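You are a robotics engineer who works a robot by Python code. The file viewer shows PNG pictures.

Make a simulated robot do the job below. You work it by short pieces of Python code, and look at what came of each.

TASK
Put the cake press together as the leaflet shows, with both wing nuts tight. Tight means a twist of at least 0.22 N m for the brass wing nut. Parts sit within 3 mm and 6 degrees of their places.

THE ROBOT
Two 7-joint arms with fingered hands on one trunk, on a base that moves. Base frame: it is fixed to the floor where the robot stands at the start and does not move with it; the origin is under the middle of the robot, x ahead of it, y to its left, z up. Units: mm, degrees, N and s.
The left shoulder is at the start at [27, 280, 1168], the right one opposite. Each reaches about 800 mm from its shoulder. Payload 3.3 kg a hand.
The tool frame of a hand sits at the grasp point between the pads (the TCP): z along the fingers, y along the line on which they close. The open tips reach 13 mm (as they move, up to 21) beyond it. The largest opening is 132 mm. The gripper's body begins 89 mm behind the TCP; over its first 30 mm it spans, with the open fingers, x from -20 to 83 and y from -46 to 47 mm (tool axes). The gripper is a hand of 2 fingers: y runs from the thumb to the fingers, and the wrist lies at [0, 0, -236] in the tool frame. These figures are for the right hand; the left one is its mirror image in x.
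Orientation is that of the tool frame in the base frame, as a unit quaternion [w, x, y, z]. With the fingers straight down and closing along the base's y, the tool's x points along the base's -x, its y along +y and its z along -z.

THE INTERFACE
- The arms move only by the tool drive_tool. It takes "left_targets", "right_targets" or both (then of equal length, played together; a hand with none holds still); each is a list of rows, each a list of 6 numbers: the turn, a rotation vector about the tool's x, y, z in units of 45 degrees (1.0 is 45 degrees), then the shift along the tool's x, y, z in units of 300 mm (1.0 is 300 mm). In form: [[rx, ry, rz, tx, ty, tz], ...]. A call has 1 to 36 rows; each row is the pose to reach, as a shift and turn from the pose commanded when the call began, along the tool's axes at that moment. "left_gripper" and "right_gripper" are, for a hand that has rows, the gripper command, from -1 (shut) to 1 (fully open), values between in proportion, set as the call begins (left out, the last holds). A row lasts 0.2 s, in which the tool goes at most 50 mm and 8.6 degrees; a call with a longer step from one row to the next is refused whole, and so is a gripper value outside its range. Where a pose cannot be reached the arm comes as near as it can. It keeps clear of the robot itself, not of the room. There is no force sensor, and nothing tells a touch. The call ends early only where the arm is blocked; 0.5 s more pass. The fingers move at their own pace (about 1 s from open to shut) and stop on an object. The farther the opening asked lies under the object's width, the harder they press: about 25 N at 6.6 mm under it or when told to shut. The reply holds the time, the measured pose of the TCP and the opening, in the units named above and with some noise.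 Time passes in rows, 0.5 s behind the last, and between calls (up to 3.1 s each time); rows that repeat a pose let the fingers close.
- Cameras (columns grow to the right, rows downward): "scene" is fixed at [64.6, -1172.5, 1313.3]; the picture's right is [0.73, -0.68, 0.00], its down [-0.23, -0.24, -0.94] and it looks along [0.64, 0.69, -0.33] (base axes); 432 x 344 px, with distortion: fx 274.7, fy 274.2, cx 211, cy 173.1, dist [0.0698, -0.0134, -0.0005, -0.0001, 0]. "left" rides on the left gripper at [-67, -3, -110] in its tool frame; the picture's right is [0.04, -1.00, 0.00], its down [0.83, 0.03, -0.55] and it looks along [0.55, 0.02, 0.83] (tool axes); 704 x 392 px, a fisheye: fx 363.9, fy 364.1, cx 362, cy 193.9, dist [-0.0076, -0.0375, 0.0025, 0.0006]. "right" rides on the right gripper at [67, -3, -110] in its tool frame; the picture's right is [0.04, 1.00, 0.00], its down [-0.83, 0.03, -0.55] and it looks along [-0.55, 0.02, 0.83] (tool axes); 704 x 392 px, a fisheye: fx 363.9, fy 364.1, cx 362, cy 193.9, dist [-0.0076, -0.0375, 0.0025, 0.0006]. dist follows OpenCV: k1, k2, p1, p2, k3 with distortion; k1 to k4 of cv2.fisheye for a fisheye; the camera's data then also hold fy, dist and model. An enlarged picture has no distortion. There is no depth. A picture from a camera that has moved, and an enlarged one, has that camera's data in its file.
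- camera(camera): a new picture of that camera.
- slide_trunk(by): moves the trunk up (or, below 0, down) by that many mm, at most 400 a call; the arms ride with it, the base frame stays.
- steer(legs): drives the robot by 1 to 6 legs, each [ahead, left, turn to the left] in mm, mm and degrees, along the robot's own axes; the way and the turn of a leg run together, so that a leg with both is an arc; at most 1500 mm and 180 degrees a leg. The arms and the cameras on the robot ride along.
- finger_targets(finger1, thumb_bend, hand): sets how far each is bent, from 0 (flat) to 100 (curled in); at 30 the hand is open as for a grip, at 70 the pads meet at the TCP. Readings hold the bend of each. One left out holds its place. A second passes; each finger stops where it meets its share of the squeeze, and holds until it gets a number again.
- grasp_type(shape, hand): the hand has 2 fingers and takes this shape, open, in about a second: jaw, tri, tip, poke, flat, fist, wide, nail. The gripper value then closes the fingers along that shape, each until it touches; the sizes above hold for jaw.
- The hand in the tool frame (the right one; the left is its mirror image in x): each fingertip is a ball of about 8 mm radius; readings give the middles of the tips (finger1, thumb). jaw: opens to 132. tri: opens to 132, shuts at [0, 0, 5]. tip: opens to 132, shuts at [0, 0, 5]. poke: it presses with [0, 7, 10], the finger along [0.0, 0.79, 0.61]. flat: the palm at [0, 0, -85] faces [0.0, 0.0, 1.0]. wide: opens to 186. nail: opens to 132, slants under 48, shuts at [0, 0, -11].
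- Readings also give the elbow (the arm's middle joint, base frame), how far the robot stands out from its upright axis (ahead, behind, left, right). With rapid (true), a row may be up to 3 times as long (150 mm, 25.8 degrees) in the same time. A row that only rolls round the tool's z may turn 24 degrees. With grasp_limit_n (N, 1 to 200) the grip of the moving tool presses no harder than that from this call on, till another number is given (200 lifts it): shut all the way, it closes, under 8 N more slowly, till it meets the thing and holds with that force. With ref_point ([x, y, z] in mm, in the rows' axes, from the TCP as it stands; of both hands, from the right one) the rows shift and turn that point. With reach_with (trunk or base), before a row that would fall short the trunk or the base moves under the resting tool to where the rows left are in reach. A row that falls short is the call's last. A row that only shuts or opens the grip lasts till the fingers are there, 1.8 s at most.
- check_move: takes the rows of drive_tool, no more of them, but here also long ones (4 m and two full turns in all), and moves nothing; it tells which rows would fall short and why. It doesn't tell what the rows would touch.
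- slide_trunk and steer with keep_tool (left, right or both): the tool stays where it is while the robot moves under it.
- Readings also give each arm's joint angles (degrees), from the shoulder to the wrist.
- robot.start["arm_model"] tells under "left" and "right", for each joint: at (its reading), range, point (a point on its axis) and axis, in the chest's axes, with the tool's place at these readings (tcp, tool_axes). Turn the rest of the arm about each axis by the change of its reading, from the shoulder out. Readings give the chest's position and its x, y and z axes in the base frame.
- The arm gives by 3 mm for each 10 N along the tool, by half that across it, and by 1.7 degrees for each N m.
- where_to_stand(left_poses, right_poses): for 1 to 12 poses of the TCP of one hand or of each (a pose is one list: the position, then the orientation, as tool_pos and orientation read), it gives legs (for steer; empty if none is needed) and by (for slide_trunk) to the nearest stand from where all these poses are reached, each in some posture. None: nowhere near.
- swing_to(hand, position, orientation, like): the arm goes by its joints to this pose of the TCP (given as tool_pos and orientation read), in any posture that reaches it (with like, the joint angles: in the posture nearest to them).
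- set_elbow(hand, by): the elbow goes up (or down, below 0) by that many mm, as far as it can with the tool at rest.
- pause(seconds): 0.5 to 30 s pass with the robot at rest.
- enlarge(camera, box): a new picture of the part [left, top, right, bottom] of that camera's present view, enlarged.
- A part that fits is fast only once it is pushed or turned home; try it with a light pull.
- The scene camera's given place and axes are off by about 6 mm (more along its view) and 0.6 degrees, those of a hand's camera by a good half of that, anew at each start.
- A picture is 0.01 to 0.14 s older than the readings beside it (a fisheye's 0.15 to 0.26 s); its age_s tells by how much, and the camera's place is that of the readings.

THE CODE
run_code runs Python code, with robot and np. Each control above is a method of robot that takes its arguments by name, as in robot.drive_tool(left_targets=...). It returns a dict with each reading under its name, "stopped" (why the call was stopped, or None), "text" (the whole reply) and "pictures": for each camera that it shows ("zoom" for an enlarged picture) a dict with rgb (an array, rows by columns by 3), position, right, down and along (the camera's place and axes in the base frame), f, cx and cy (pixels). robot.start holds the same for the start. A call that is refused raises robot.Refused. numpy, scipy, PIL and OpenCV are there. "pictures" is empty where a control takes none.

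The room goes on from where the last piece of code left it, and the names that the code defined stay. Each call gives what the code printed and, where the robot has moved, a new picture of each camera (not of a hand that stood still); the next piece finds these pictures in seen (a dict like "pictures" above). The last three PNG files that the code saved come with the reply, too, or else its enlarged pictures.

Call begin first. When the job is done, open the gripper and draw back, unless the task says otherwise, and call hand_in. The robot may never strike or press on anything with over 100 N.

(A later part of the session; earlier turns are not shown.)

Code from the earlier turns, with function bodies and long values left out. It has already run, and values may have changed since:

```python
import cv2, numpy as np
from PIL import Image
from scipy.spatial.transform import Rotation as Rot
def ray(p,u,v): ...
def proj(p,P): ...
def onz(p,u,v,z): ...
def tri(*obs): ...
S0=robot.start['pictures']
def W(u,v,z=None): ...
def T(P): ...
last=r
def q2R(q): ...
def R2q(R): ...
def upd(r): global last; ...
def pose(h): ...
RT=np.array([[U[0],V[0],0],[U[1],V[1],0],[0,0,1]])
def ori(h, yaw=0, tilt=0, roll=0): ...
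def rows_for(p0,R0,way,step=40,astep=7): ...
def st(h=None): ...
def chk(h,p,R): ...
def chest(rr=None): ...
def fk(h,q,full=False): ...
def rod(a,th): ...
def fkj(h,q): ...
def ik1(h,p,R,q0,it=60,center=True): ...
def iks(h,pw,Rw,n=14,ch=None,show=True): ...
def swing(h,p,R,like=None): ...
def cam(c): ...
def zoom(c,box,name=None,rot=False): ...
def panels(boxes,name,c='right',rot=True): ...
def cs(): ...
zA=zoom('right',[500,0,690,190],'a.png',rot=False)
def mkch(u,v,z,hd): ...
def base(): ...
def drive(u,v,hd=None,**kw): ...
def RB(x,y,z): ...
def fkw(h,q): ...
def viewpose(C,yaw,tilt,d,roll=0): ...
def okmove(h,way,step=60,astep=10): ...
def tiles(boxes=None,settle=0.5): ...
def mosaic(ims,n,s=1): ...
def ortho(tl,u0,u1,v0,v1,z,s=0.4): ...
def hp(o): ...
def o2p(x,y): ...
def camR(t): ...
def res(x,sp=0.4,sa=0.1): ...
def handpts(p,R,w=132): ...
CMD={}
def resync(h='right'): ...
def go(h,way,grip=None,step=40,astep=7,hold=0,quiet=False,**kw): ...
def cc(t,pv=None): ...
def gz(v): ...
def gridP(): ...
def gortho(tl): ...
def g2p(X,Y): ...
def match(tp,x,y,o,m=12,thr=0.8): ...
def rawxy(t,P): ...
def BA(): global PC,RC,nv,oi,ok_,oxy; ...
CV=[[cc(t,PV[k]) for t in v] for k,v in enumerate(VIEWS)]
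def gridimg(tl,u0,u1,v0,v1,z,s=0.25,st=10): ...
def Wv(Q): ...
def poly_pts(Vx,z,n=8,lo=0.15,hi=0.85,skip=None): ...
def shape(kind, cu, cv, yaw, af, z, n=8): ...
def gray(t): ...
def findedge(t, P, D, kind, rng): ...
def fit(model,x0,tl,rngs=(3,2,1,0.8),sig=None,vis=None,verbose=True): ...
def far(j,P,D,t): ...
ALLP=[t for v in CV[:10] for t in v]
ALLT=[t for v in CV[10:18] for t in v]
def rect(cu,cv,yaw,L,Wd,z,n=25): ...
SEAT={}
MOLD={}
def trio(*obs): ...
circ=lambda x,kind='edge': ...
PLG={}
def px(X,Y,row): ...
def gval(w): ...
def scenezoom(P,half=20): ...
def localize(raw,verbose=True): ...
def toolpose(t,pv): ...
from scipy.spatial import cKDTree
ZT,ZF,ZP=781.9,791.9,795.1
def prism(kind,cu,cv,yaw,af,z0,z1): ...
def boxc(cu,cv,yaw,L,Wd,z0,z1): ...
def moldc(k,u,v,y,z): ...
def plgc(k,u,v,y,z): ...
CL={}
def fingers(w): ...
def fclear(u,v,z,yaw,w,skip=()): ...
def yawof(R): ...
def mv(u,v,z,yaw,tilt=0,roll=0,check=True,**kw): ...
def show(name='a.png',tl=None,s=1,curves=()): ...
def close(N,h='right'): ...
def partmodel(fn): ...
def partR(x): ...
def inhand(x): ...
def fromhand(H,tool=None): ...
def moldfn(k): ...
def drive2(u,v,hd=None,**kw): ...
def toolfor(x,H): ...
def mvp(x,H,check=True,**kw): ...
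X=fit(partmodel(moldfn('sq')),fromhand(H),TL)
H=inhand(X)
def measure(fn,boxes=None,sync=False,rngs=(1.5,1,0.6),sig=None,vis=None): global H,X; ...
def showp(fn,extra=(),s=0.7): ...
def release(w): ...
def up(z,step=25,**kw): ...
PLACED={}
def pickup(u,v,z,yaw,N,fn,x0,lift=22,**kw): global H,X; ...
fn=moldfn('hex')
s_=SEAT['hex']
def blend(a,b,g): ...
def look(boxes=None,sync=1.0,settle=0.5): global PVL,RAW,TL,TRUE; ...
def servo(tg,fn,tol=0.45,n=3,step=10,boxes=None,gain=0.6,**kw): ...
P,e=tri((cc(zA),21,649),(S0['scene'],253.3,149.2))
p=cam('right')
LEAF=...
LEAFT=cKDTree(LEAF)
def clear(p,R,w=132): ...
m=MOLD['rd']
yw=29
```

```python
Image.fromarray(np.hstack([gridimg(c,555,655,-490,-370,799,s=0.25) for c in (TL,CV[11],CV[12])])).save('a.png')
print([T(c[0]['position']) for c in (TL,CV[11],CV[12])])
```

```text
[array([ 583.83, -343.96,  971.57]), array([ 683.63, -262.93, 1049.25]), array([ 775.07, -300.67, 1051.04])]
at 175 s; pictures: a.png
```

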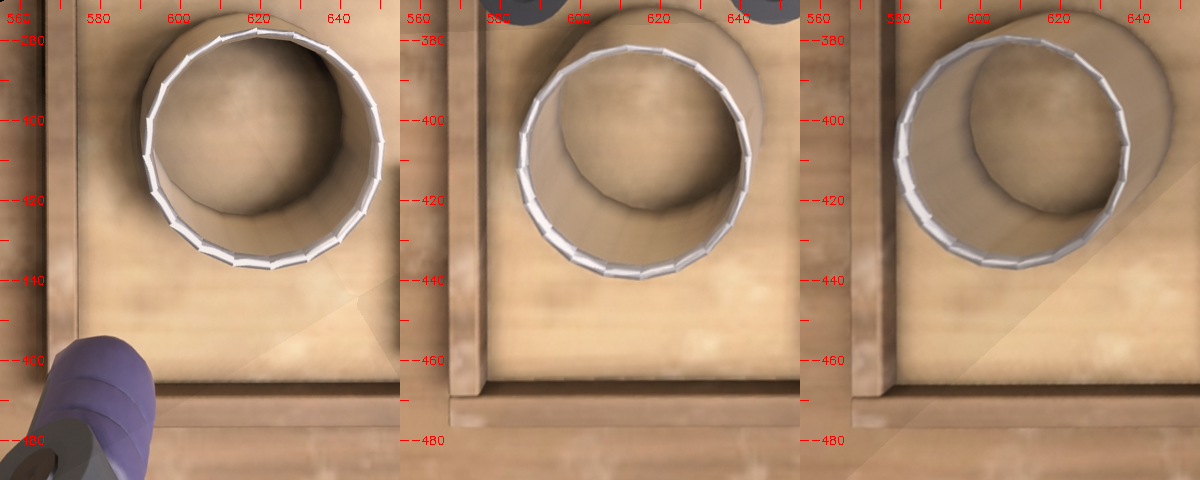

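```python
mv(m[0],m[1],825,yw,step=12);look(sync=0.6)
fn=moldfn('rd')
pickup(m[0],m[1],812.3,yw,12,fn,[m[0],m[1],ZF,0,0,0],sig=[50,50,50,50,50,.01])
showp(fn,s=0.5)
```

```text
at [ 618.52 -402.08  825.  ] err [ 0.71 -0.49  0.  ] ang [-0.14 -0.18 -0.29] w 67.2
true [ 617.54 -402.99  826.81] yaw 28.78 true-cmd [-0.27 -1.39  1.81] [-0.13  0.03 -0.22] 
at [ 618.15 -400.47  810.1 ] err [ 0.33  1.13 -2.2 ] ang [ 0.    0.   -0.29] w 49.1
tips [[-0.1, 33.1, 5.0], [-0.2, -33.8, 5.0]] [55.0, 55.0]
true [ 617.83 -401.05  834.8 ] yaw 28.81 true-cmd [0.02 0.55 0.5 ] [ 0.    0.   -0.19] 
[ 618.23 -400.15  816.11   -0.02   -0.7    -0.  ] n 56 med 0.06 inl 0.96
in hand [ 0.59  0.78 18.69] w 49.1
at 181 s; pictures: scene, right, a.png
```

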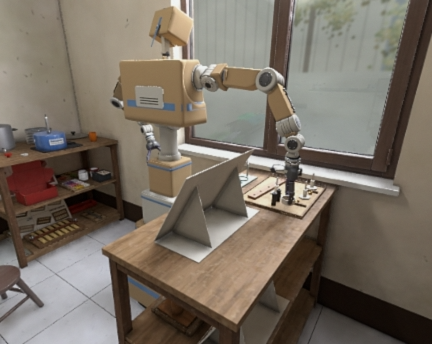

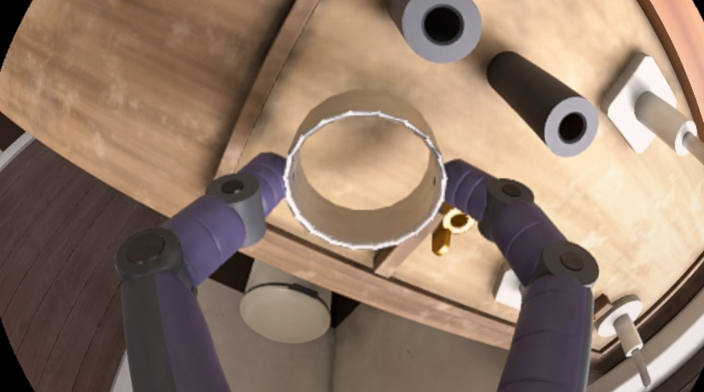

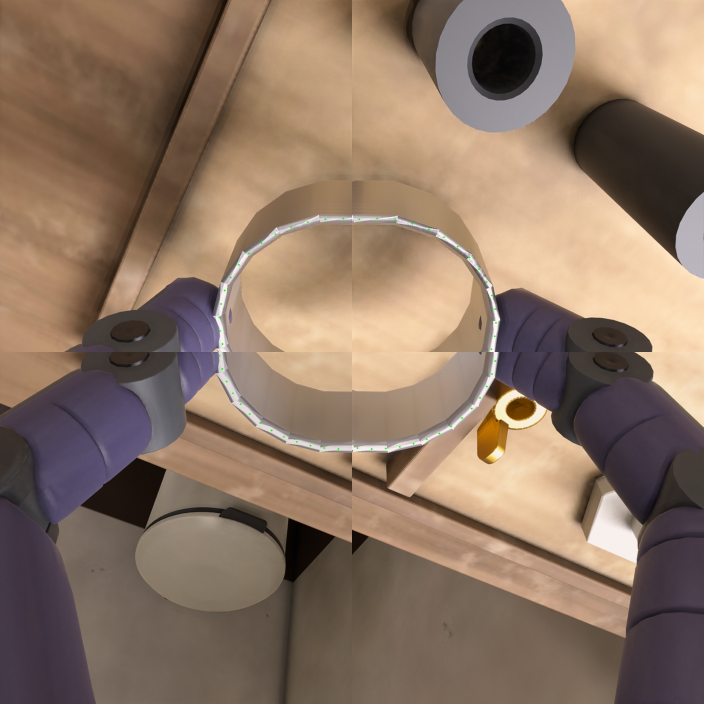

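```python
def ngon(N,cu,cv,yaw,af,z,n=4):
    a=np.radians(yaw)+(np.arange(N)+.5)*2*np.pi/N
    return poly_pts(np.c_[cu+np.cos(a)*af/2/np.cos(np.pi/N),cv+np.sin(a)*af/2/np.cos(np.pi/N)],z,n,0.2,0.8)
s_=SEAT['rd']
for ph in (0,6,12): fit(lambda x,t:[ngon(20,*x)+('in',)],[s_[0],s_[1],ph,56.9,795.1],ALLP,vis=far,rngs=(.8,.6))
fn=lambda x,t:[ngon(20,0,0,0,53.0,21.2)+('ridge',)]
for ph in (0,6,12): X2=fit(partmodel(fn),np.r_[X[:5],ph],TL,rngs=(.8,.6))
del CL['mrd']
up(950);mv(720,-380,950,50,quiet=True)
drive2(690,565,0)
```

```text
[803.57 -82.35  -0.55  56.43 795.1 ] n 503 med 0.03 inl 0.99
[803.56 -82.35   1.4   56.56 795.13] n 500 med 0.05 inl 0.99
[803.56 -82.35  17.14  56.54 795.13] n 504 med 0.03 inl 0.99
[ 618.22 -400.11  816.23   -0.07   -0.76   -4.16] n 93 med 0.03 inl 1.00
[ 618.15 -400.05  816.31   -0.12   -0.62    8.93] n 91 med 0.06 inl 1.00
[ 618.23 -400.16  816.08   -0.05   -0.71   13.63] n 93 med 0.03 inl 1.00
at [ 618.15 -400.47  950.  ] err [0.33 1.13 0.  ] ang [-0.07 -0.09 -0.29] w 49.2
at 186 s; pictures: scene, right, left
```

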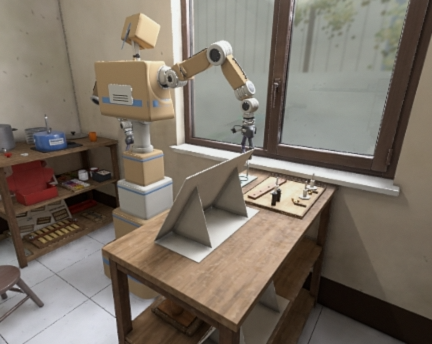

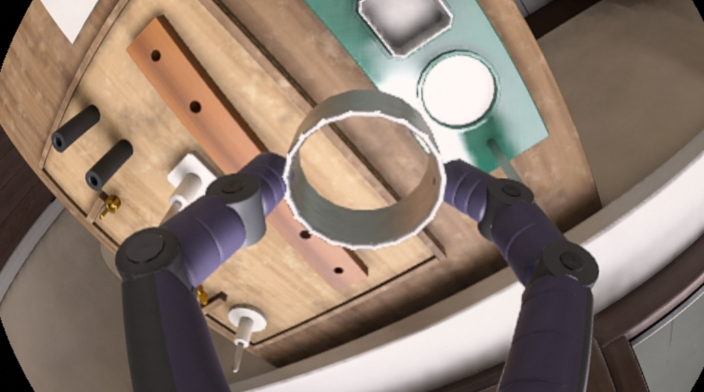

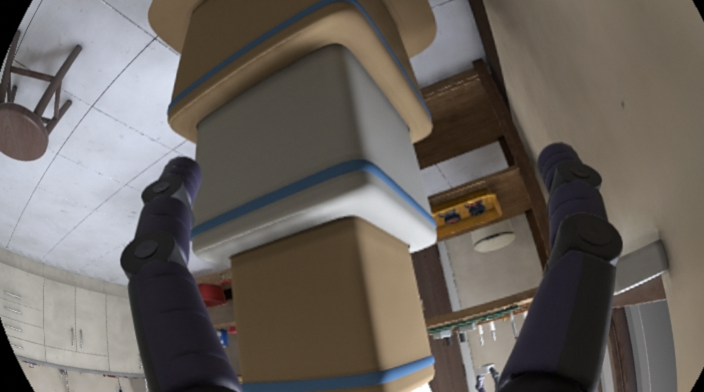

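```python
H=inhand(X2);yp=71.45
mvp([s_[0],s_[1],925,0,0,yp],H);look()
servo([s_[0],s_[1],ZP+40,0,0,yp],fn,n=1,step=20)
servo([s_[0],s_[1],ZP+8,0,0,yp],fn,tol=0.6)
mvp([s_[0],s_[1],ZP-0.3,0,0,yp],H,step=3);measure(fn)
if X[2]<ZP+0.6 and np.abs(X[3:5]).max()<1.6:
    release(68);up(870);look()
    PLACED['mrd']=fit(partmodel(fn),[s_[0],s_[1],ZP,0,0,yp],TL,rngs=(1.5,1,.6))
    CL['Mrd']=moldc('rd',s_[0],s_[1],-0.55,ZP);up(950)
show(s=0.5)
for k in PLG:
    m=PLG[k];print(k,[(round(y),fclear(m[0],m[1],834,y,34,('p'+k,))[0],okmove and clear(W(m[0],m[1],834),ori('right',y),34)['sill']) for y in np.arange(-30,121,30)])
```

```text
at [804.37 -83.26 942.6 ] err [ 0.13 -0.29 -1.12] ang [ 0.28 -0.04 -0.14] w 49.2
true [803.51 -84.53 944.59] yaw 86.56 true-cmd [-0.73 -1.56  0.87] [ 0.26  0.01 -0.08] 
true [802.64 -84.4  853.78] yaw 86.56 true-cmd [-1.6  -1.44 -0.04] [-0.27  0.26 -0.08] 
[802.44 -84.49 834.57  -1.03  -0.07  70.44] n 93 med 0.02 inl 0.95
  part err [-1.12 -2.15 -0.53 -1.03 -0.07 -1.01]
true [803.76 -82.84 822.39] yaw 87.55 true-cmd [-0.03 -0.24  0.08] [-0.19 -0.08 -0.02] 
[803.53 -82.25 803.16  -1.29   0.02  71.32] n 92 med 0.02 inl 0.96
  part err [-0.03  0.09  0.06 -1.29  0.02 -0.13]
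at [804.27 -81.29 812.9 ] err [ 0.49  2.07 -1.11] ang [-0.17 -0.11  0.07] w 48.9
true [803.78 -82.82 813.91] yaw 87.89 true-cmd [-0.    0.54 -0.1 ] [-0.25 -0.08  0.21] 
[803.82 -82.01 795.05  -0.42  -0.34  71.64] n 92 med 0.02 inl 0.97
at [804.08 -80.74 812.5 ] err [ 0.3   2.62 -1.51] ang [-0.16  0.    0.07] w 67.9
at [803.94 -81.43 868.6 ] err [ 0.15  1.93 -1.4 ] ang [-0.29 -0.1   0.07] w 68.1
true [802.95 -82.93 869.69] yaw 87.86 true-cmd [-0.83  0.43 -0.31] [-0.18 -0.06  0.18] 
[803.84 -82.09 795.35  -0.8   -0.65  71.47] n 88 med 0.02 inl 1.00
at [804.86 -81.42 950.6 ] err [1.91 1.51 0.6 ] ang [-0.11 -0.04  0.01] w 68.1
sq [(-30, 26.1, 183), (0, 29.4, 212), (30, 21.2, 206), (60, 18.2, 210), (90, 17.3, 227), (120, 19.6, 210)]
hex [(-30, 20.0, 157), (0, 21.8, 183), (30, 31.9, 177), (60, 44.0, 182), (90, 39.9, 199), (120, 28.0, 182)]
rd [(-30, 22.7, 38), (0, 20.7, 53), (30, 22.5, 47), (60, 28.6, 52), (90, 38.4, 68), (120, 30.5, 52)]
at 198 s; pictures: scene, right, a.png
```

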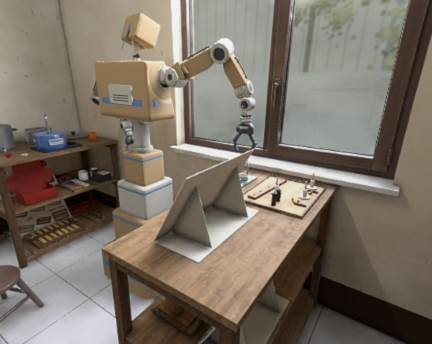

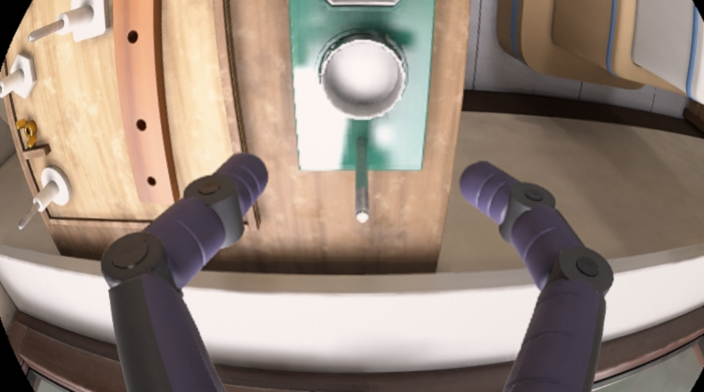

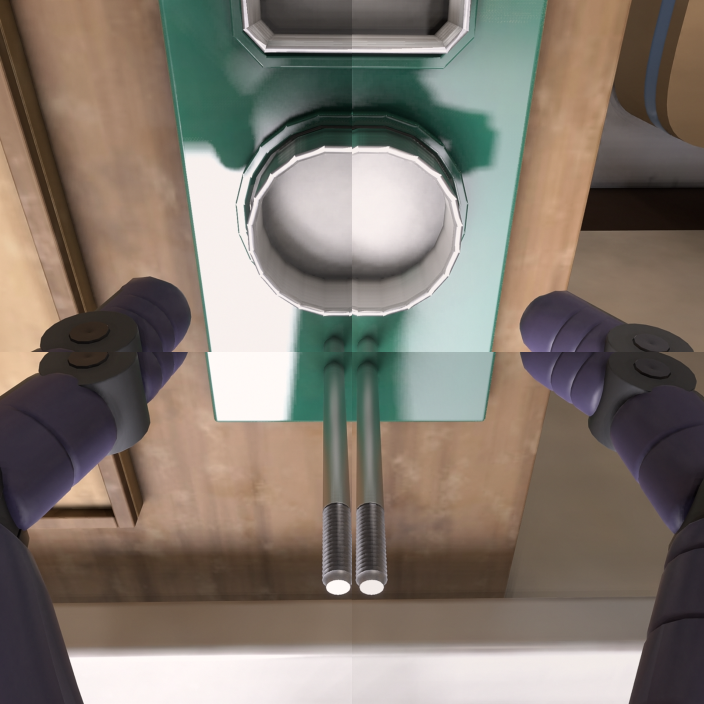

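```python
def camin(x,t): return partR(x).T@(T(t['position'])-np.array(x[:3]))
def cylsil(c,r,z0,z1,n=10,at=(0,0)):
    d=c[:2]-at;L=np.linalg.norm(d);a=np.arctan2(d[1],d[0]);b=np.arccos(min(r/L,0.99));P=[];D=[]
    for s_ in(-1,1):
        for z in np.linspace(z0,z1,n): P.append([at[0]+r*np.cos(a+s_*b),at[1]+r*np.sin(a+s_*b),z]);D.append([0,0,s_])
    return np.array(P),np.array(D,float)
def prismsil(c,P0,D0,z0,z1):
    out=np.c_[D0[:,1],-D0[:,0]];d=c[:2]-P0[:,:2];fr=(d*out).sum(1)<0
    P=P0.copy();P[:,2]=np.where(fr,z1,z0);return P,D0
TIPD,STEMR=3.6,3.75
def plgfn(k,cref=None,disc=True):
    memo={}
    def fn(x,t):
        c=camin(x,t) if t is not None else camin(x,TL[0])
        c0=memo.setdefault((id(t),tuple(np.round(T((t or TL[0])['position']),1))),c)
        o=[shape('rd',0,0,0,TIPD,82.7)+('in',),cylsil(c,STEMR,47,74)+('edge',),cylsil(c,8.75,12,41,8)+('edge',)]
        o[0]=(o[0][0][::3],o[0][1][::3],'edge')
        if disc:
            P0,D0=ngon(20,0,0,0,PLG[k][3]-0.4,0,2) if k=='rd' else shape(k,0,0,0,PLG[k][3],0,8)
            o.append(prismsil(c0,P0,D0,0,8.8)+('edge',))
        return o
    return fn
m=PLG['sq'];V12=[t for k in (11,12,13,16,17) for t in CV[k]]
fit(lambda x,t:[shape('rd',x[0],x[1],0,x[2],x[3])+('in',)],[m[0],m[1],3.6,874.6],V12,rngs=(1,.5,.4))
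fit(lambda x,t:[cylsil(T(t['position']),x[2],840,865,at=x[:2])+('edge',)],[m[0],m[1],3.8],V12,rngs=(1,.5,.4))
fit(lambda x,t:[cylsil(T(t['position']),x[2],804,833,at=x[:2])+('edge',)],[m[0],m[1],8.75],V12,rngs=(1,.5,.4))
for ph in (0,6,12): fit(lambda x,t:[ngon(20,*x)+('edge',)],[890.14,-421.45,ph,48.3,800.7],ALLT,vis=far,rngs=(.8,.6))
mv(760,-90,950,88,grip=gval(36),quiet=True)
drive2(665,330,0)
yw=m[2]+90
mv(m[0],m[1],905,yw);look()
```

```text
[ 726.72 -305.01    3.62  874.08] n 270 med 0.11 inl 0.97
[ 726.28 -304.97    3.97] n 100 med 0.03 inl 1.00
[ 726.28 -304.91    8.95] n 71 med 0.11 inl 0.85
[ 890.14 -421.46    3.26   48.62  800.67] n 182 med 0.08 inl 0.97
[ 890.12 -421.46    7.67   48.48  800.72] n 185 med 0.05 inl 0.97
[ 890.13 -421.47    7.61   48.49  800.71] n 185 med 0.06 inl 0.99
at [763.59 -88.49 949.6 ] err [ 3.59  1.51 -0.4 ] ang [ 0.34 -0.04 -0.13] w 39.8
at [ 726.38 -304.89  904.6 ] err [-0.02  0.1  -0.4 ] ang [ 0.   0.  -0.1] w 36.3
true [ 726.46 -306.08  905.84] yaw 88.47 true-cmd [ 0.05 -1.09  0.84] [ 0.01 -0.09 -0.07]
at 204 s; pictures: scene, right, left, 507_zoom.png, 508_zoom.png, 509_zoom.png
```

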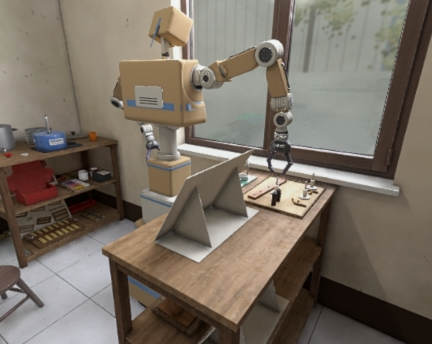

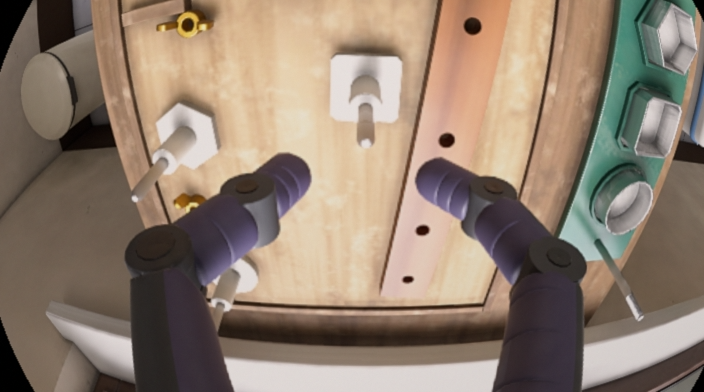

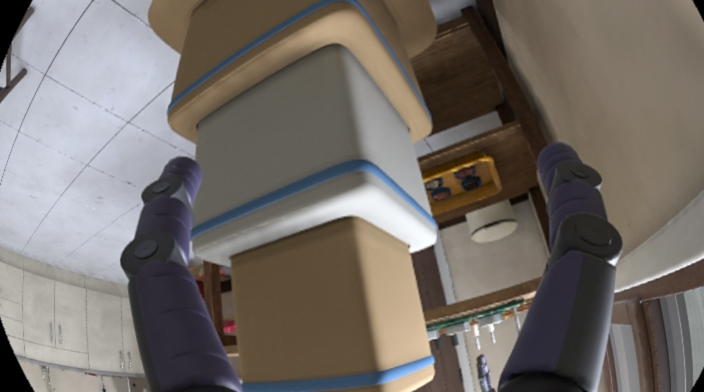

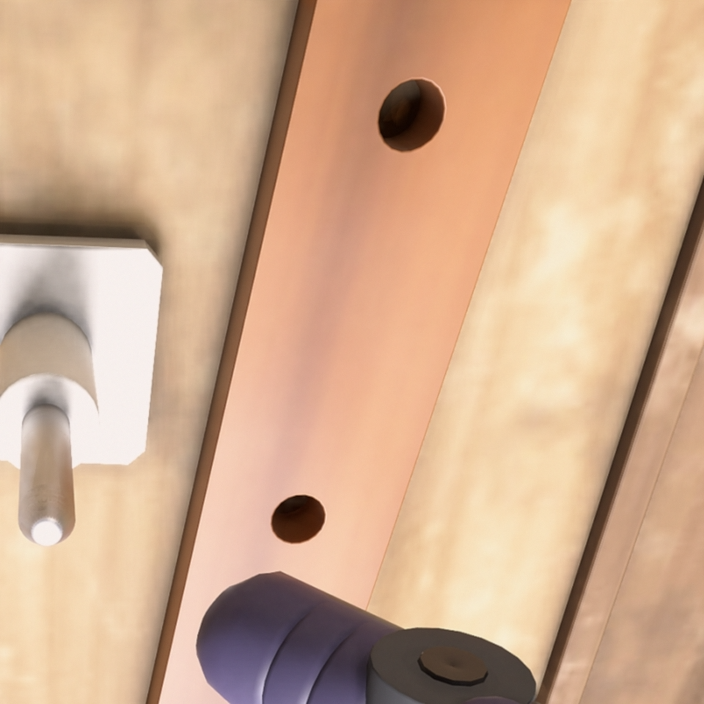

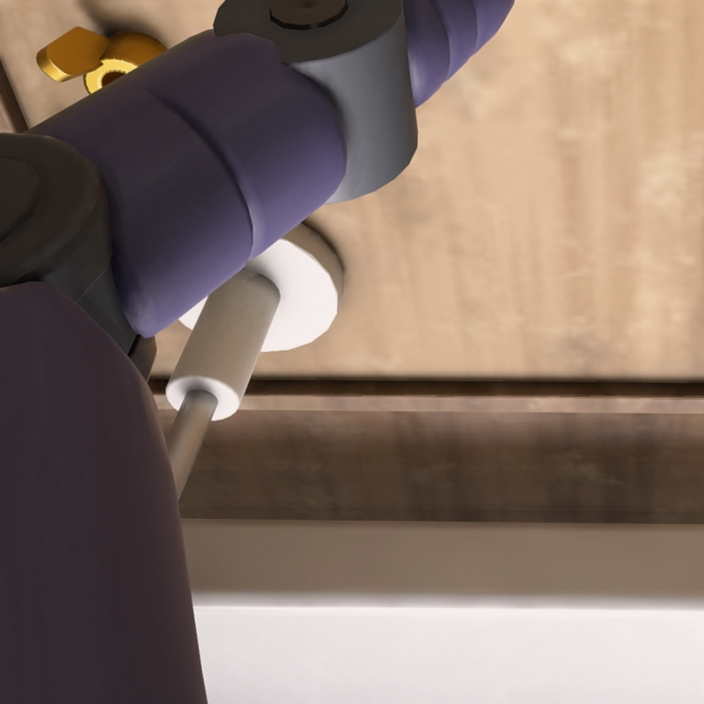

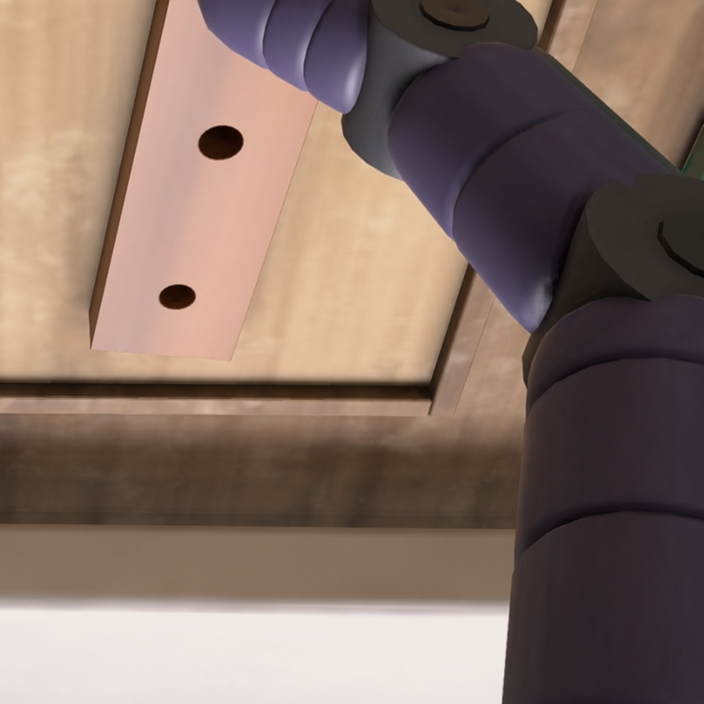

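```python
STEMR=3.97;PLG['rd'][2]=7.6;PLG['rd'][3]=48.9
def plgfn(k,disc=True):
    memo={}
    def fn(x,t):
        t=t if t is not None else TL[0];c=camin(x,t)
        c0=memo.setdefault((id(t),tuple(np.round(T(t['position']),1))),c)
        P,D=shape('rd',0,0,0,3.7,82.3)
        o=[(P[::3],D[::3],'edge'),cylsil(c,STEMR,47,72)+('edge',),cylsil(c,8.95,12,41,8)+('edge',)]
        if disc:
            P0,D0=ngon(20,0,0,0,48.5,0,2) if k=='rd' else shape(k,0,0,0,PLG[k][3],0,8)
            o.append(prismsil(c0,P0,D0,0,8.8)+('edge',))
        return o
    return fn
def approach(u,v,z,yaw,tol=0.8,n=3):
    for i in range(n):
        mv(u,v,z,yaw,step=15,quiet=True);look(sync=0.6)
        if np.linalg.norm((T(TRUE[0])-[u,v,z])[:2])<tol: break
def grab(N,fn,x0,lift=20,**kw):
    global H,X
    z=T(TRUE[0])[2];close(N);up(T(CMD['right'][0])[2]+lift,step=7,quiet=True);look(sync=False)
    x0=np.array(x0,float);x0[2]+=TRUE[0][2]-z
    X=fit(partmodel(fn),x0,TL,**kw);H=inhand(X);print('in hand',H[0],'w',last['right_width'])
fn=plgfn('sq')
approach(m[0],m[1],832,yw)
grab(12,fn,[m[0],m[1],ZF,0,0,m[2]],rngs=(2,1.2,.6))
showp(fn,s=0.7)
```

```text
true [ 725.08 -306.23  831.68] yaw 88.46 true-cmd [-1.32 -1.25 -0.32] [-0.   -0.07 -0.08] 
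true [ 726.85 -305.14  832.03] yaw 88.72 true-cmd [ 0.44 -0.15  0.03] [-0.12  0.23  0.18] 
at [ 727.15 -304.64  831.6 ] err [ 0.48  0.44 -0.42] ang [-0.02  0.1   0.02] w 12.5
tips [[-0.3, 15.0, 5.4], [-0.2, -14.7, 4.5]] [66.0, 66.0]
true [ 726.53 -304.48  853.18] yaw 88.74 true-cmd [-0.15  0.6   1.16] [-0.02  0.06  0.09] 
[ 726.38 -305.07  813.63   -0.54    0.04   -1.86] n 90 med 0.07 inl 0.89
in hand [ 0.   -0.53 39.55] w 12.5
at 210 s; pictures: scene, right, a.png
```

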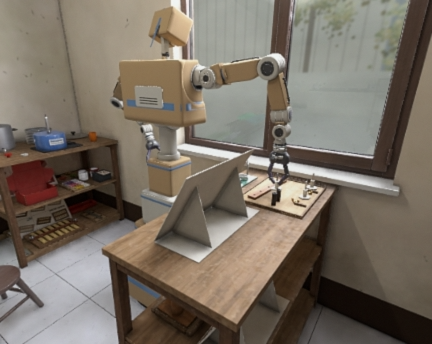

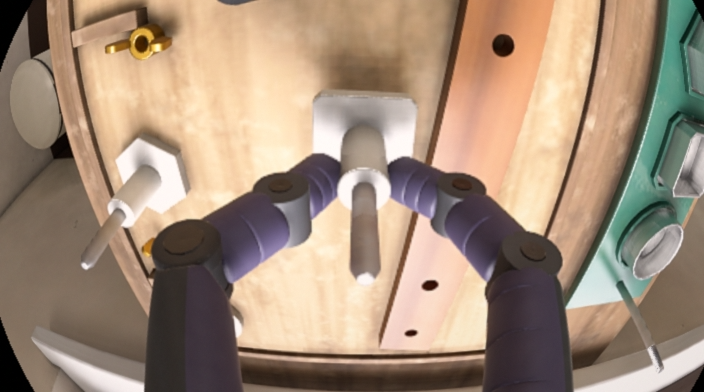

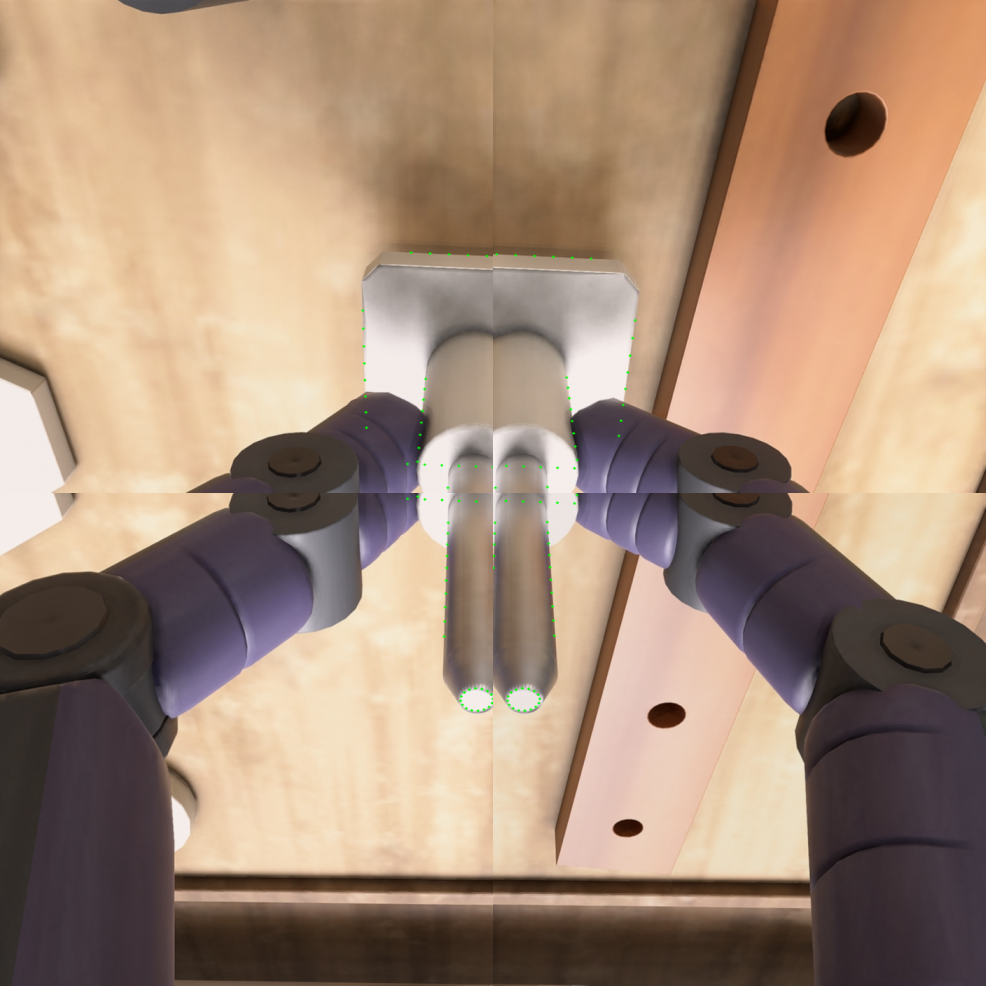

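```python
def place_plunger(k,yp,bu):
    s_=(PLACED['m'+k][:2]+SEAT[k][:2])/2
    up(965,quiet=True)
    if T(CMD['right'][0])[1]<-360 or T(CMD['right'][0])[0]>800:
        p,R=CMD['right'];go('right',(W(760,-340,965),R),quiet=True)
    drive2(bu,565,0)
    mvp([s_[0],s_[1],920,0,0,yp],H,quiet=True);look()
    servo([s_[0],s_[1],850,0,0,yp],fn,n=1,step=20)
    servo([s_[0],s_[1],821,0,0,yp],fn,tol=0.6)
    mvp([s_[0],s_[1],810,0,0,yp],H,step=3);measure(fn)
    if abs(X[2]-810)>1.6 or np.abs(X[3:5]).max()>2.5: print('check!');return False
    mvp([s_[0],s_[1],ZP-0.3,0,0,yp],H,step=4);measure(fn)
    return X[2]<ZP+0.8 and np.abs(X[3:5]).max()<2
del CL['psq']
ok=place_plunger('sq',-0.35,660);print(ok)
showp(fn,s=0.6)
```

```text
true [730.26 -83.93 959.35] yaw 90.06 true-cmd [ 0.49 -2.57 -0.21] [ 0.12  0.04 -0.19] 
at [729.49 -77.67 890.3 ] err [-0.27  3.7   0.74] ang [-0.19  0.14  0.26] w 12.5
true [728.61 -79.48 890.21] yaw 90.65 true-cmd [-1.16  1.89  0.66] [-0.27  0.18  0.4 ] 
[728.33 -79.49 851.26  -0.42   0.05  -0.1 ] n 86 med 0.08 inl 0.92
  part err [-1.31  2.09  1.26 -0.42  0.05  0.25]
true [728.36 -81.44 859.89] yaw 90.13 true-cmd [-1.52  0.41 -0.05] [-0.23  0.07 -0.27] 
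[726.29 -81.44 820.82  -0.15   1.44  -1.87] n 94 med 0.12 inl 0.77
  part err [-3.36  0.14 -0.18 -0.15  1.44 -1.52]
true [730.54 -81.69 860.32] yaw 91.67 true-cmd [-0.2  -0.03  0.21] [ 0.3  -0.01  0.  ] 
[729.41 -81.43 821.17   0.26   0.1    0.63] n 87 med 0.06 inl 0.83
  part err [-0.24  0.16  0.17  0.26  0.1   0.98]
at [730.84 -79.49 849.  ] err [ 0.13  2.2  -0.15] ang [ 0.12 -0.05 -0.16] w 11.9
true [730.65 -81.77 849.26] yaw 90.61 true-cmd [-0.07 -0.08  0.11] [ 0.03 -0.08 -0.08] 
[731.12 -81.34 809.81   1.03  -1.14  -0.29] n 88 med 0.05 inl 0.92
at [731.77 -79.48 834.9 ] err [1.81 1.83 0.65] ang [-0.08 -0.29  0.08] w 11.4
true [730.24 -81.46 835.49] yaw 90.64 true-cmd [ 0.28 -0.15  1.23] [-0.01 -0.16  0.09] 
[727.74 -82.05 795.97  -0.14   1.44  -0.75] n 89 med 0.06 inl 0.81
False
at 223 s; pictures: scene, right, left, a.png
```

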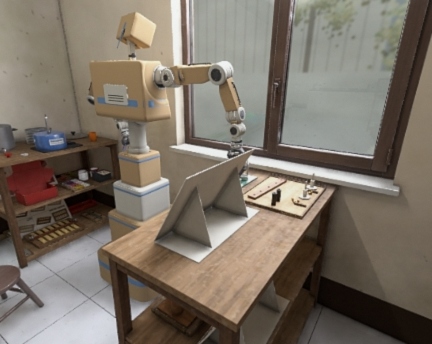

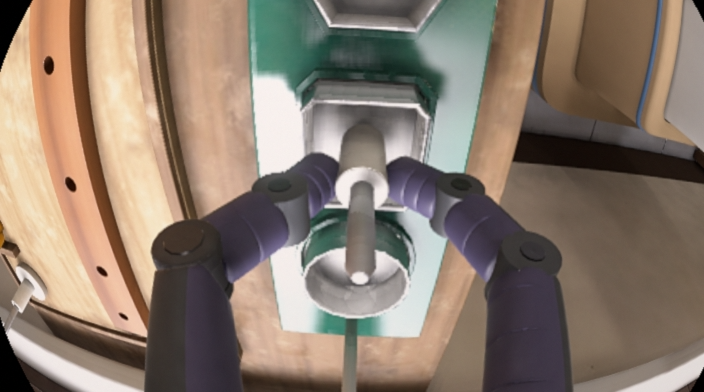

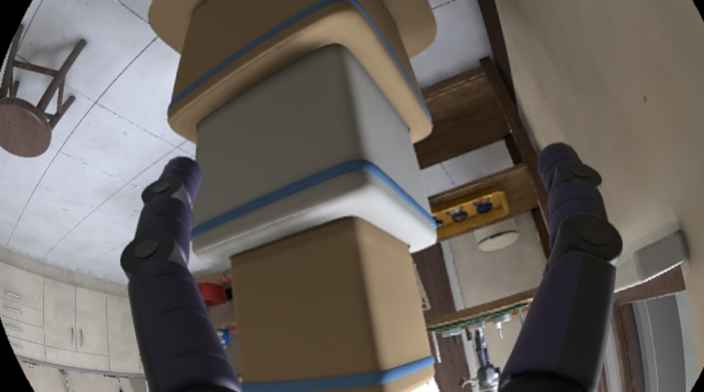

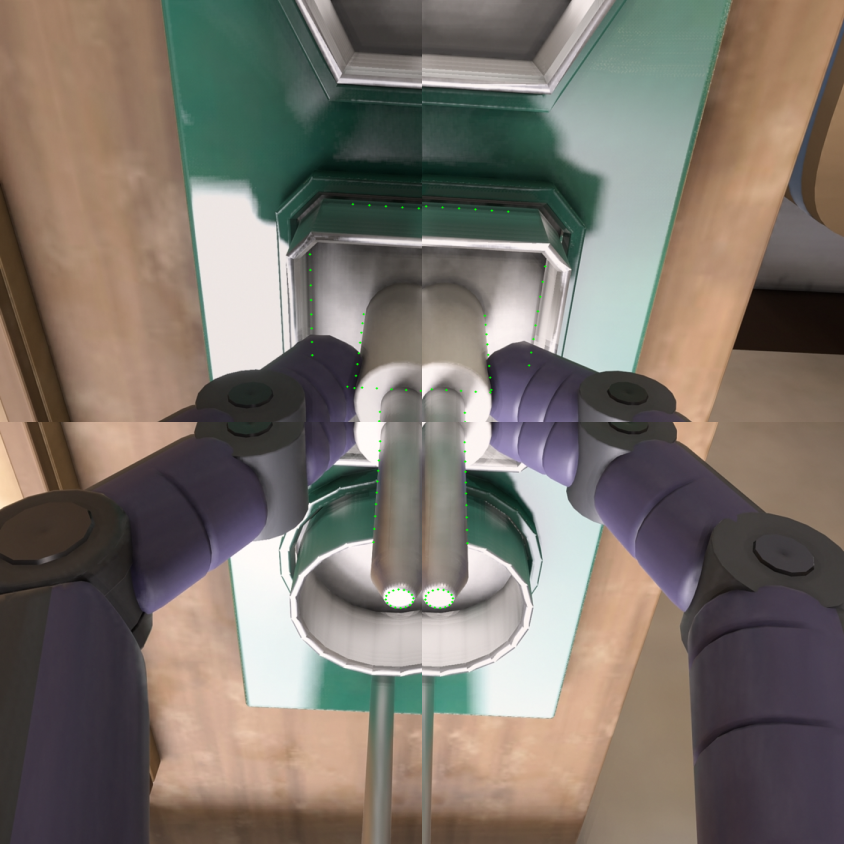

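```python
up(T(CMD['right'][0])[2]-1.2,quiet=True)
release(36);up(900,step=15);look()
def tipfit(u,v,z,tl=None,d=3.7):
    return fit(lambda x,t:[shape('rd',x[0],x[1],0,d,x[2])+('edge',),cylsil(T(t['position']),STEMR,z-35,z-12,at=x[:2])+('edge',)],[u,v,z],tl or TL,rngs=(2.5,1.5,.8,.5),sig=[50,50,.3])
PLACED['psq']=tipfit(729.6,-81.6,877.4)
CL['Psq']=plgc('sq',729.6,-81.6,-.55,ZP)
show(s=0.6,curves=[(shape('rd',*PLACED['psq'][:2],0,3.7,PLACED['psq'][2])[0][::3],(0,255,0))])
```

```text
at [731.77 -80.4  834.4 ] err [1.81 0.91 1.35] ang [-0.08 -0.29  0.08] w 34.8
at [732.09 -80.37 900.4 ] err [2.13 0.95 0.4 ] ang [-0.08 -0.29  0.08] w 34.8
true [730.6  -82.07 900.6 ] yaw 90.64 true-cmd [ 0.64 -0.76  0.6 ] [-0.04 -0.15  0.09] 
[730.91 -82.09 877.44] n 120 med 0.06 inl 0.98
at 227 s; pictures: scene, right, a.png
```

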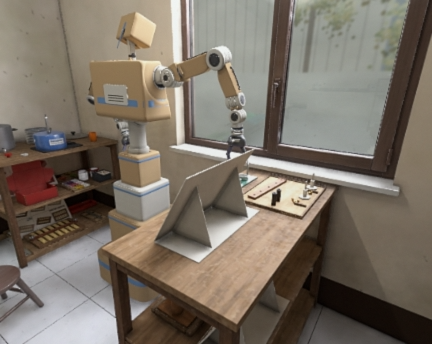

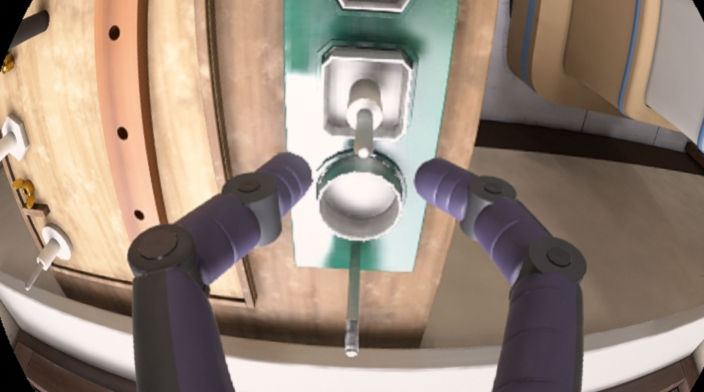

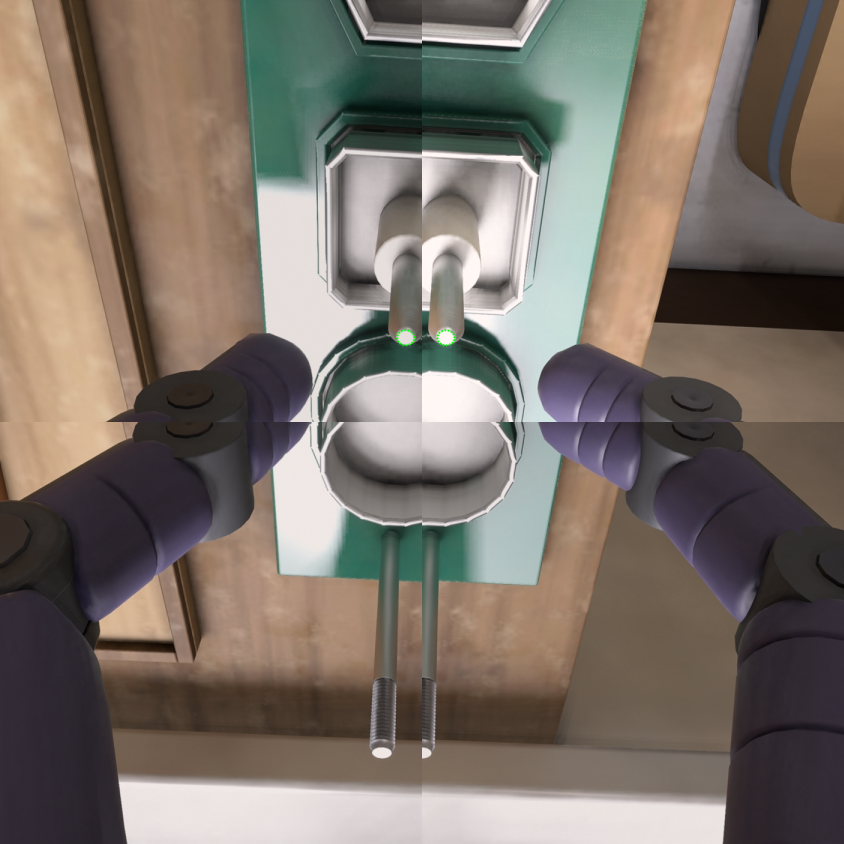

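```python
ZO=35.
def plgfn(k,disc=True):
    memo={}
    def fn(x,t):
        t=t if t is not None else TL[0];c=camin(x,t)
        c0=memo.setdefault((id(t),tuple(np.round(T(t['position']),1))),c)
        P,D=shape('rd',0,0,0,3.7,82.3-ZO)
        o=[(P[::2],D[::2],'edge'),cylsil(c,STEMR,50-ZO,72-ZO)+('edge',),cylsil(c,8.95,12-ZO,27-ZO,6)+('edge',)]
        if disc:
            P0,D0=ngon(20,0,0,0,48.5,0,2) if k=='rd' else shape(k,0,0,0,PLG[k][3],0,8)
            o.append(prismsil(c0,P0,D0,-ZO,8.8-ZO)+('edge',))
        return o
    return fn
up(960,quiet=True);mv(750,-110,960,88,quiet=True)
drive2(665,320,0)
m=PLG['hex'];yw=m[2]+60
print(fclear(m[0],m[1],832,yw,36,('phex',)))
mv(m[0],m[1],905,yw);look()
fn=plgfn('hex')
approach(m[0],m[1],832,yw)
grab(12,fn,[m[0],m[1],ZF+ZO,0,0,m[2]],rngs=(2,1.2,.6))
showp(fn,s=0.6)
```

```text
at [731.36 -80.93 956.7 ] err [ 0.76  1.14 -3.3 ] ang [-0.03 -0.15 -0.01] w 34.8
(39.1, 'n0')
at [ 756.51 -426.71  905.2 ] err [0.21 1.35 0.2 ] ang [ 0.33 -0.15  0.08] w 34.7
true [ 756.62 -427.17  906.8 ] yaw 91.17 true-cmd [0.31 0.89 1.8 ] [ 0.15 -0.15  0.15] 
true [ 755.32 -429.85  830.89] yaw 90.76 true-cmd [-0.99 -1.79 -1.11] [-0.27 -0.12 -0.26] 
true [ 756.06 -428.88  832.27] yaw 90.77 true-cmd [-0.24 -0.82  0.27] [-0.23 -0.07 -0.26] 
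true [ 755.81 -428.07  831.28] yaw 91.27 true-cmd [-0.49 -0.01 -0.72] [-0.2  -0.04  0.25] 
at [ 756.87 -427.91  831.2 ] err [ 0.86  0.15 -0.37] ang [0.01 0.04 0.16] w 12.6
tips [[-0.4, 15.3, 5.1], [0.7, -13.4, 5.5]] [66.0, 67.0]
true [ 757.12 -428.92  851.04] yaw 91.25 true-cmd [ 1.11 -0.85 -0.53] [-0.03  0.01  0.08] 
[ 757.72 -427.93  847.48    0.08   -0.09   32.02] n 107 med 0.05 inl 0.94
in hand [-0.62  0.98  3.56] w 12.5
at 240 s; pictures: scene, right, left, a.png
```

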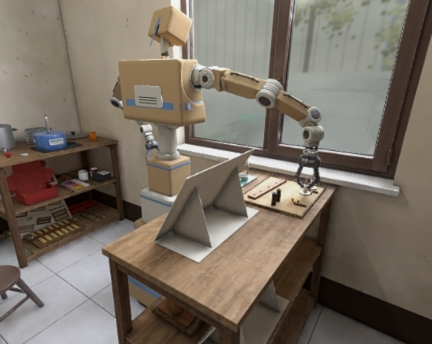

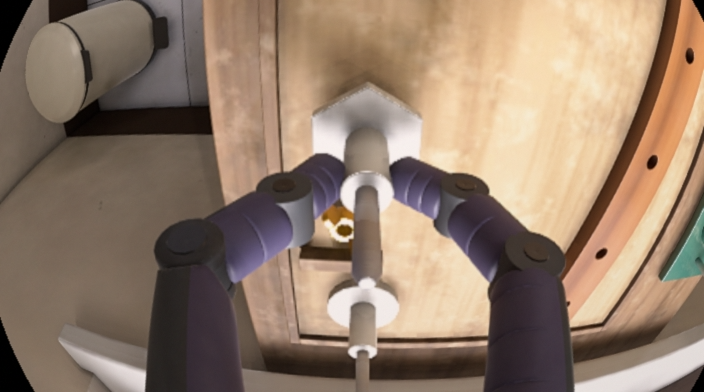

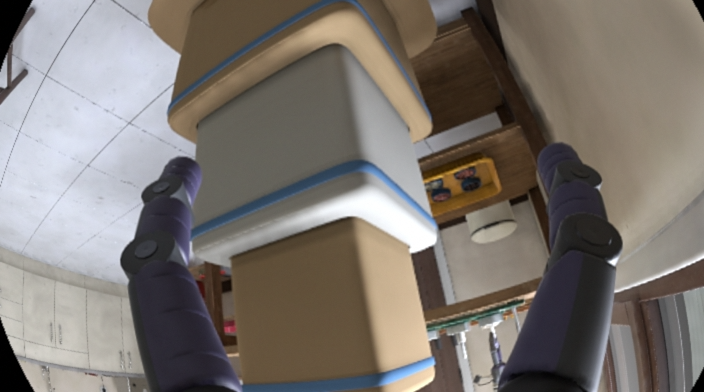

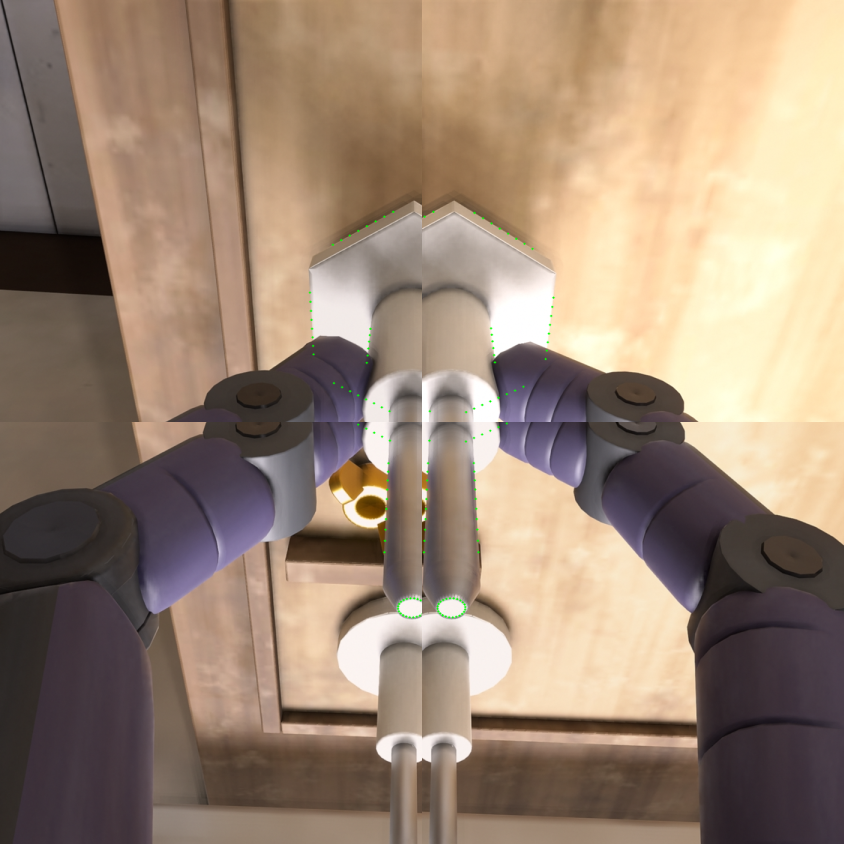

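```python
def place_plunger(k,yp,bu):
    global fn
    s_=(PLACED['m'+k][:2]+SEAT[k][:2])/2
    up(965,quiet=True)
    p,R=CMD['right'];go('right',(W(750,-370,965),R),quiet=True)
    fn=plgfn(k);measure(fn,rngs=(1.5,1,.6))
    drive2(bu,565,0)
    mvp([s_[0],s_[1],920+ZO,0,0,yp],H,quiet=True);look()
    fn=plgfn(k,False);kw=dict(sig=[.15,.15,.15,3,3,.01])
    servo([s_[0],s_[1],850+ZO,0,0,yp],fn,n=1,step=20,**kw)
    servo([s_[0],s_[1],821+ZO,0,0,yp],fn,tol=0.7,**kw)
    mvp([s_[0],s_[1],810+ZO,0,0,yp],H,step=3,quiet=True);measure(fn,**kw)
    if abs(X[2]-ZO-810)>1.8 or np.abs(X[3:5]).max()>2.5: print('check!');return False
    for i in range(2):
        mvp([s_[0],s_[1],ZP+ZO+(1.5 if i==0 else -0.3),0,0,yp],H,step=4,quiet=True);measure(fn,sync=0.6 if i==0 else False,**kw)
    return X[2]-ZO<ZP+1.0 and np.abs(X[3:5]).max()<2
del CL['phex']
ok=place_plunger('hex',-0.4,660);print(ok)
if ok:
    release(36);up(900,step=15);look();PLACED['phex']=tipfit(655.7,-80.9,877.4);CL['Phex']=plgc('hex',655.7,-80.9,-.55,ZP)
show(s=0.6)
```

```text
true [ 749.31 -372.22  966.84] yaw 91.21 true-cmd [-0.69 -2.22  1.84] [0.16 0.29 0.04] 
[ 750.1  -371.09  963.34    0.08    0.38   32.23] n 108 med 0.05 inl 0.94
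at [654.62 -78.32 959.6 ] err [0.19 2.98 1.1 ] ang [-0.    0.11 -0.16] w 12.8
true [654.5  -78.89 960.41] yaw 58.42 true-cmd [0.07 2.41 1.91] [-0.06  0.08 -0.16] 
true [654.98 -82.95 887.33] yaw 58.41 true-cmd [ 0.55 -1.66 -1.17] [-0.06  0.07 -0.16] 
[656.28 -82.37 883.82  -0.4    0.06  -0.56] n 69 med 0.06 inl 0.96
  part err [ 0.56 -1.58 -1.18 -0.4   0.06 -0.16]
true [654.7  -80.75 858.74] yaw 58.94 true-cmd [ 0.28  0.65 -0.77] [ 0.07 -0.23  0.37] 
[655.83 -80.43 855.22   0.02  -0.31  -0.03] n 70 med 0.07 inl 0.96
  part err [ 0.11  0.35 -0.78  0.02 -0.31  0.37]
true [654.48 -80.63 849.35] yaw 58.42 true-cmd [-0.13  0.46  0.82] [ 0.11 -0.19 -0.15] 
[655.62 -80.14 845.82   0.08   0.2   -0.55] n 69 med 0.06 inl 0.94
true [655.39 -81.78 835.75] yaw 58.43 true-cmd [ 0.82 -0.5   0.62] [ 0.1   0.19 -0.14] 
[656.58 -81.09 832.23   0.28   0.23  -0.54] n 67 med 0.07 inl 0.93
true [653.86 -81.95 833.75] yaw 58.42 true-cmd [-0.66 -0.49  0.43] [-0.09 -0.01 -0.15] 
[655.13 -81.21 830.23   0.09   0.38  -0.55] n 68 med 0.06 inl 0.96
True
at [654.66 -80.06 832.6 ] err [ 0.13  1.4  -0.72] ang [-0.08 -0.09 -0.16] w 35.4
at [653.01 -80.12 899.6 ] err [-1.51  1.34 -0.4 ] ang [-0.08 -0.09 -0.16] w 35.4
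true [652.95 -80.99 899.78] yaw 58.43 true-cmd [-1.57  0.47 -0.22] [-0.1   0.03 -0.14] 
[655.35 -81.34 877.44] n 107 med 0.09 inl 0.94
at 259 s; pictures: scene, right, left, a.png
```

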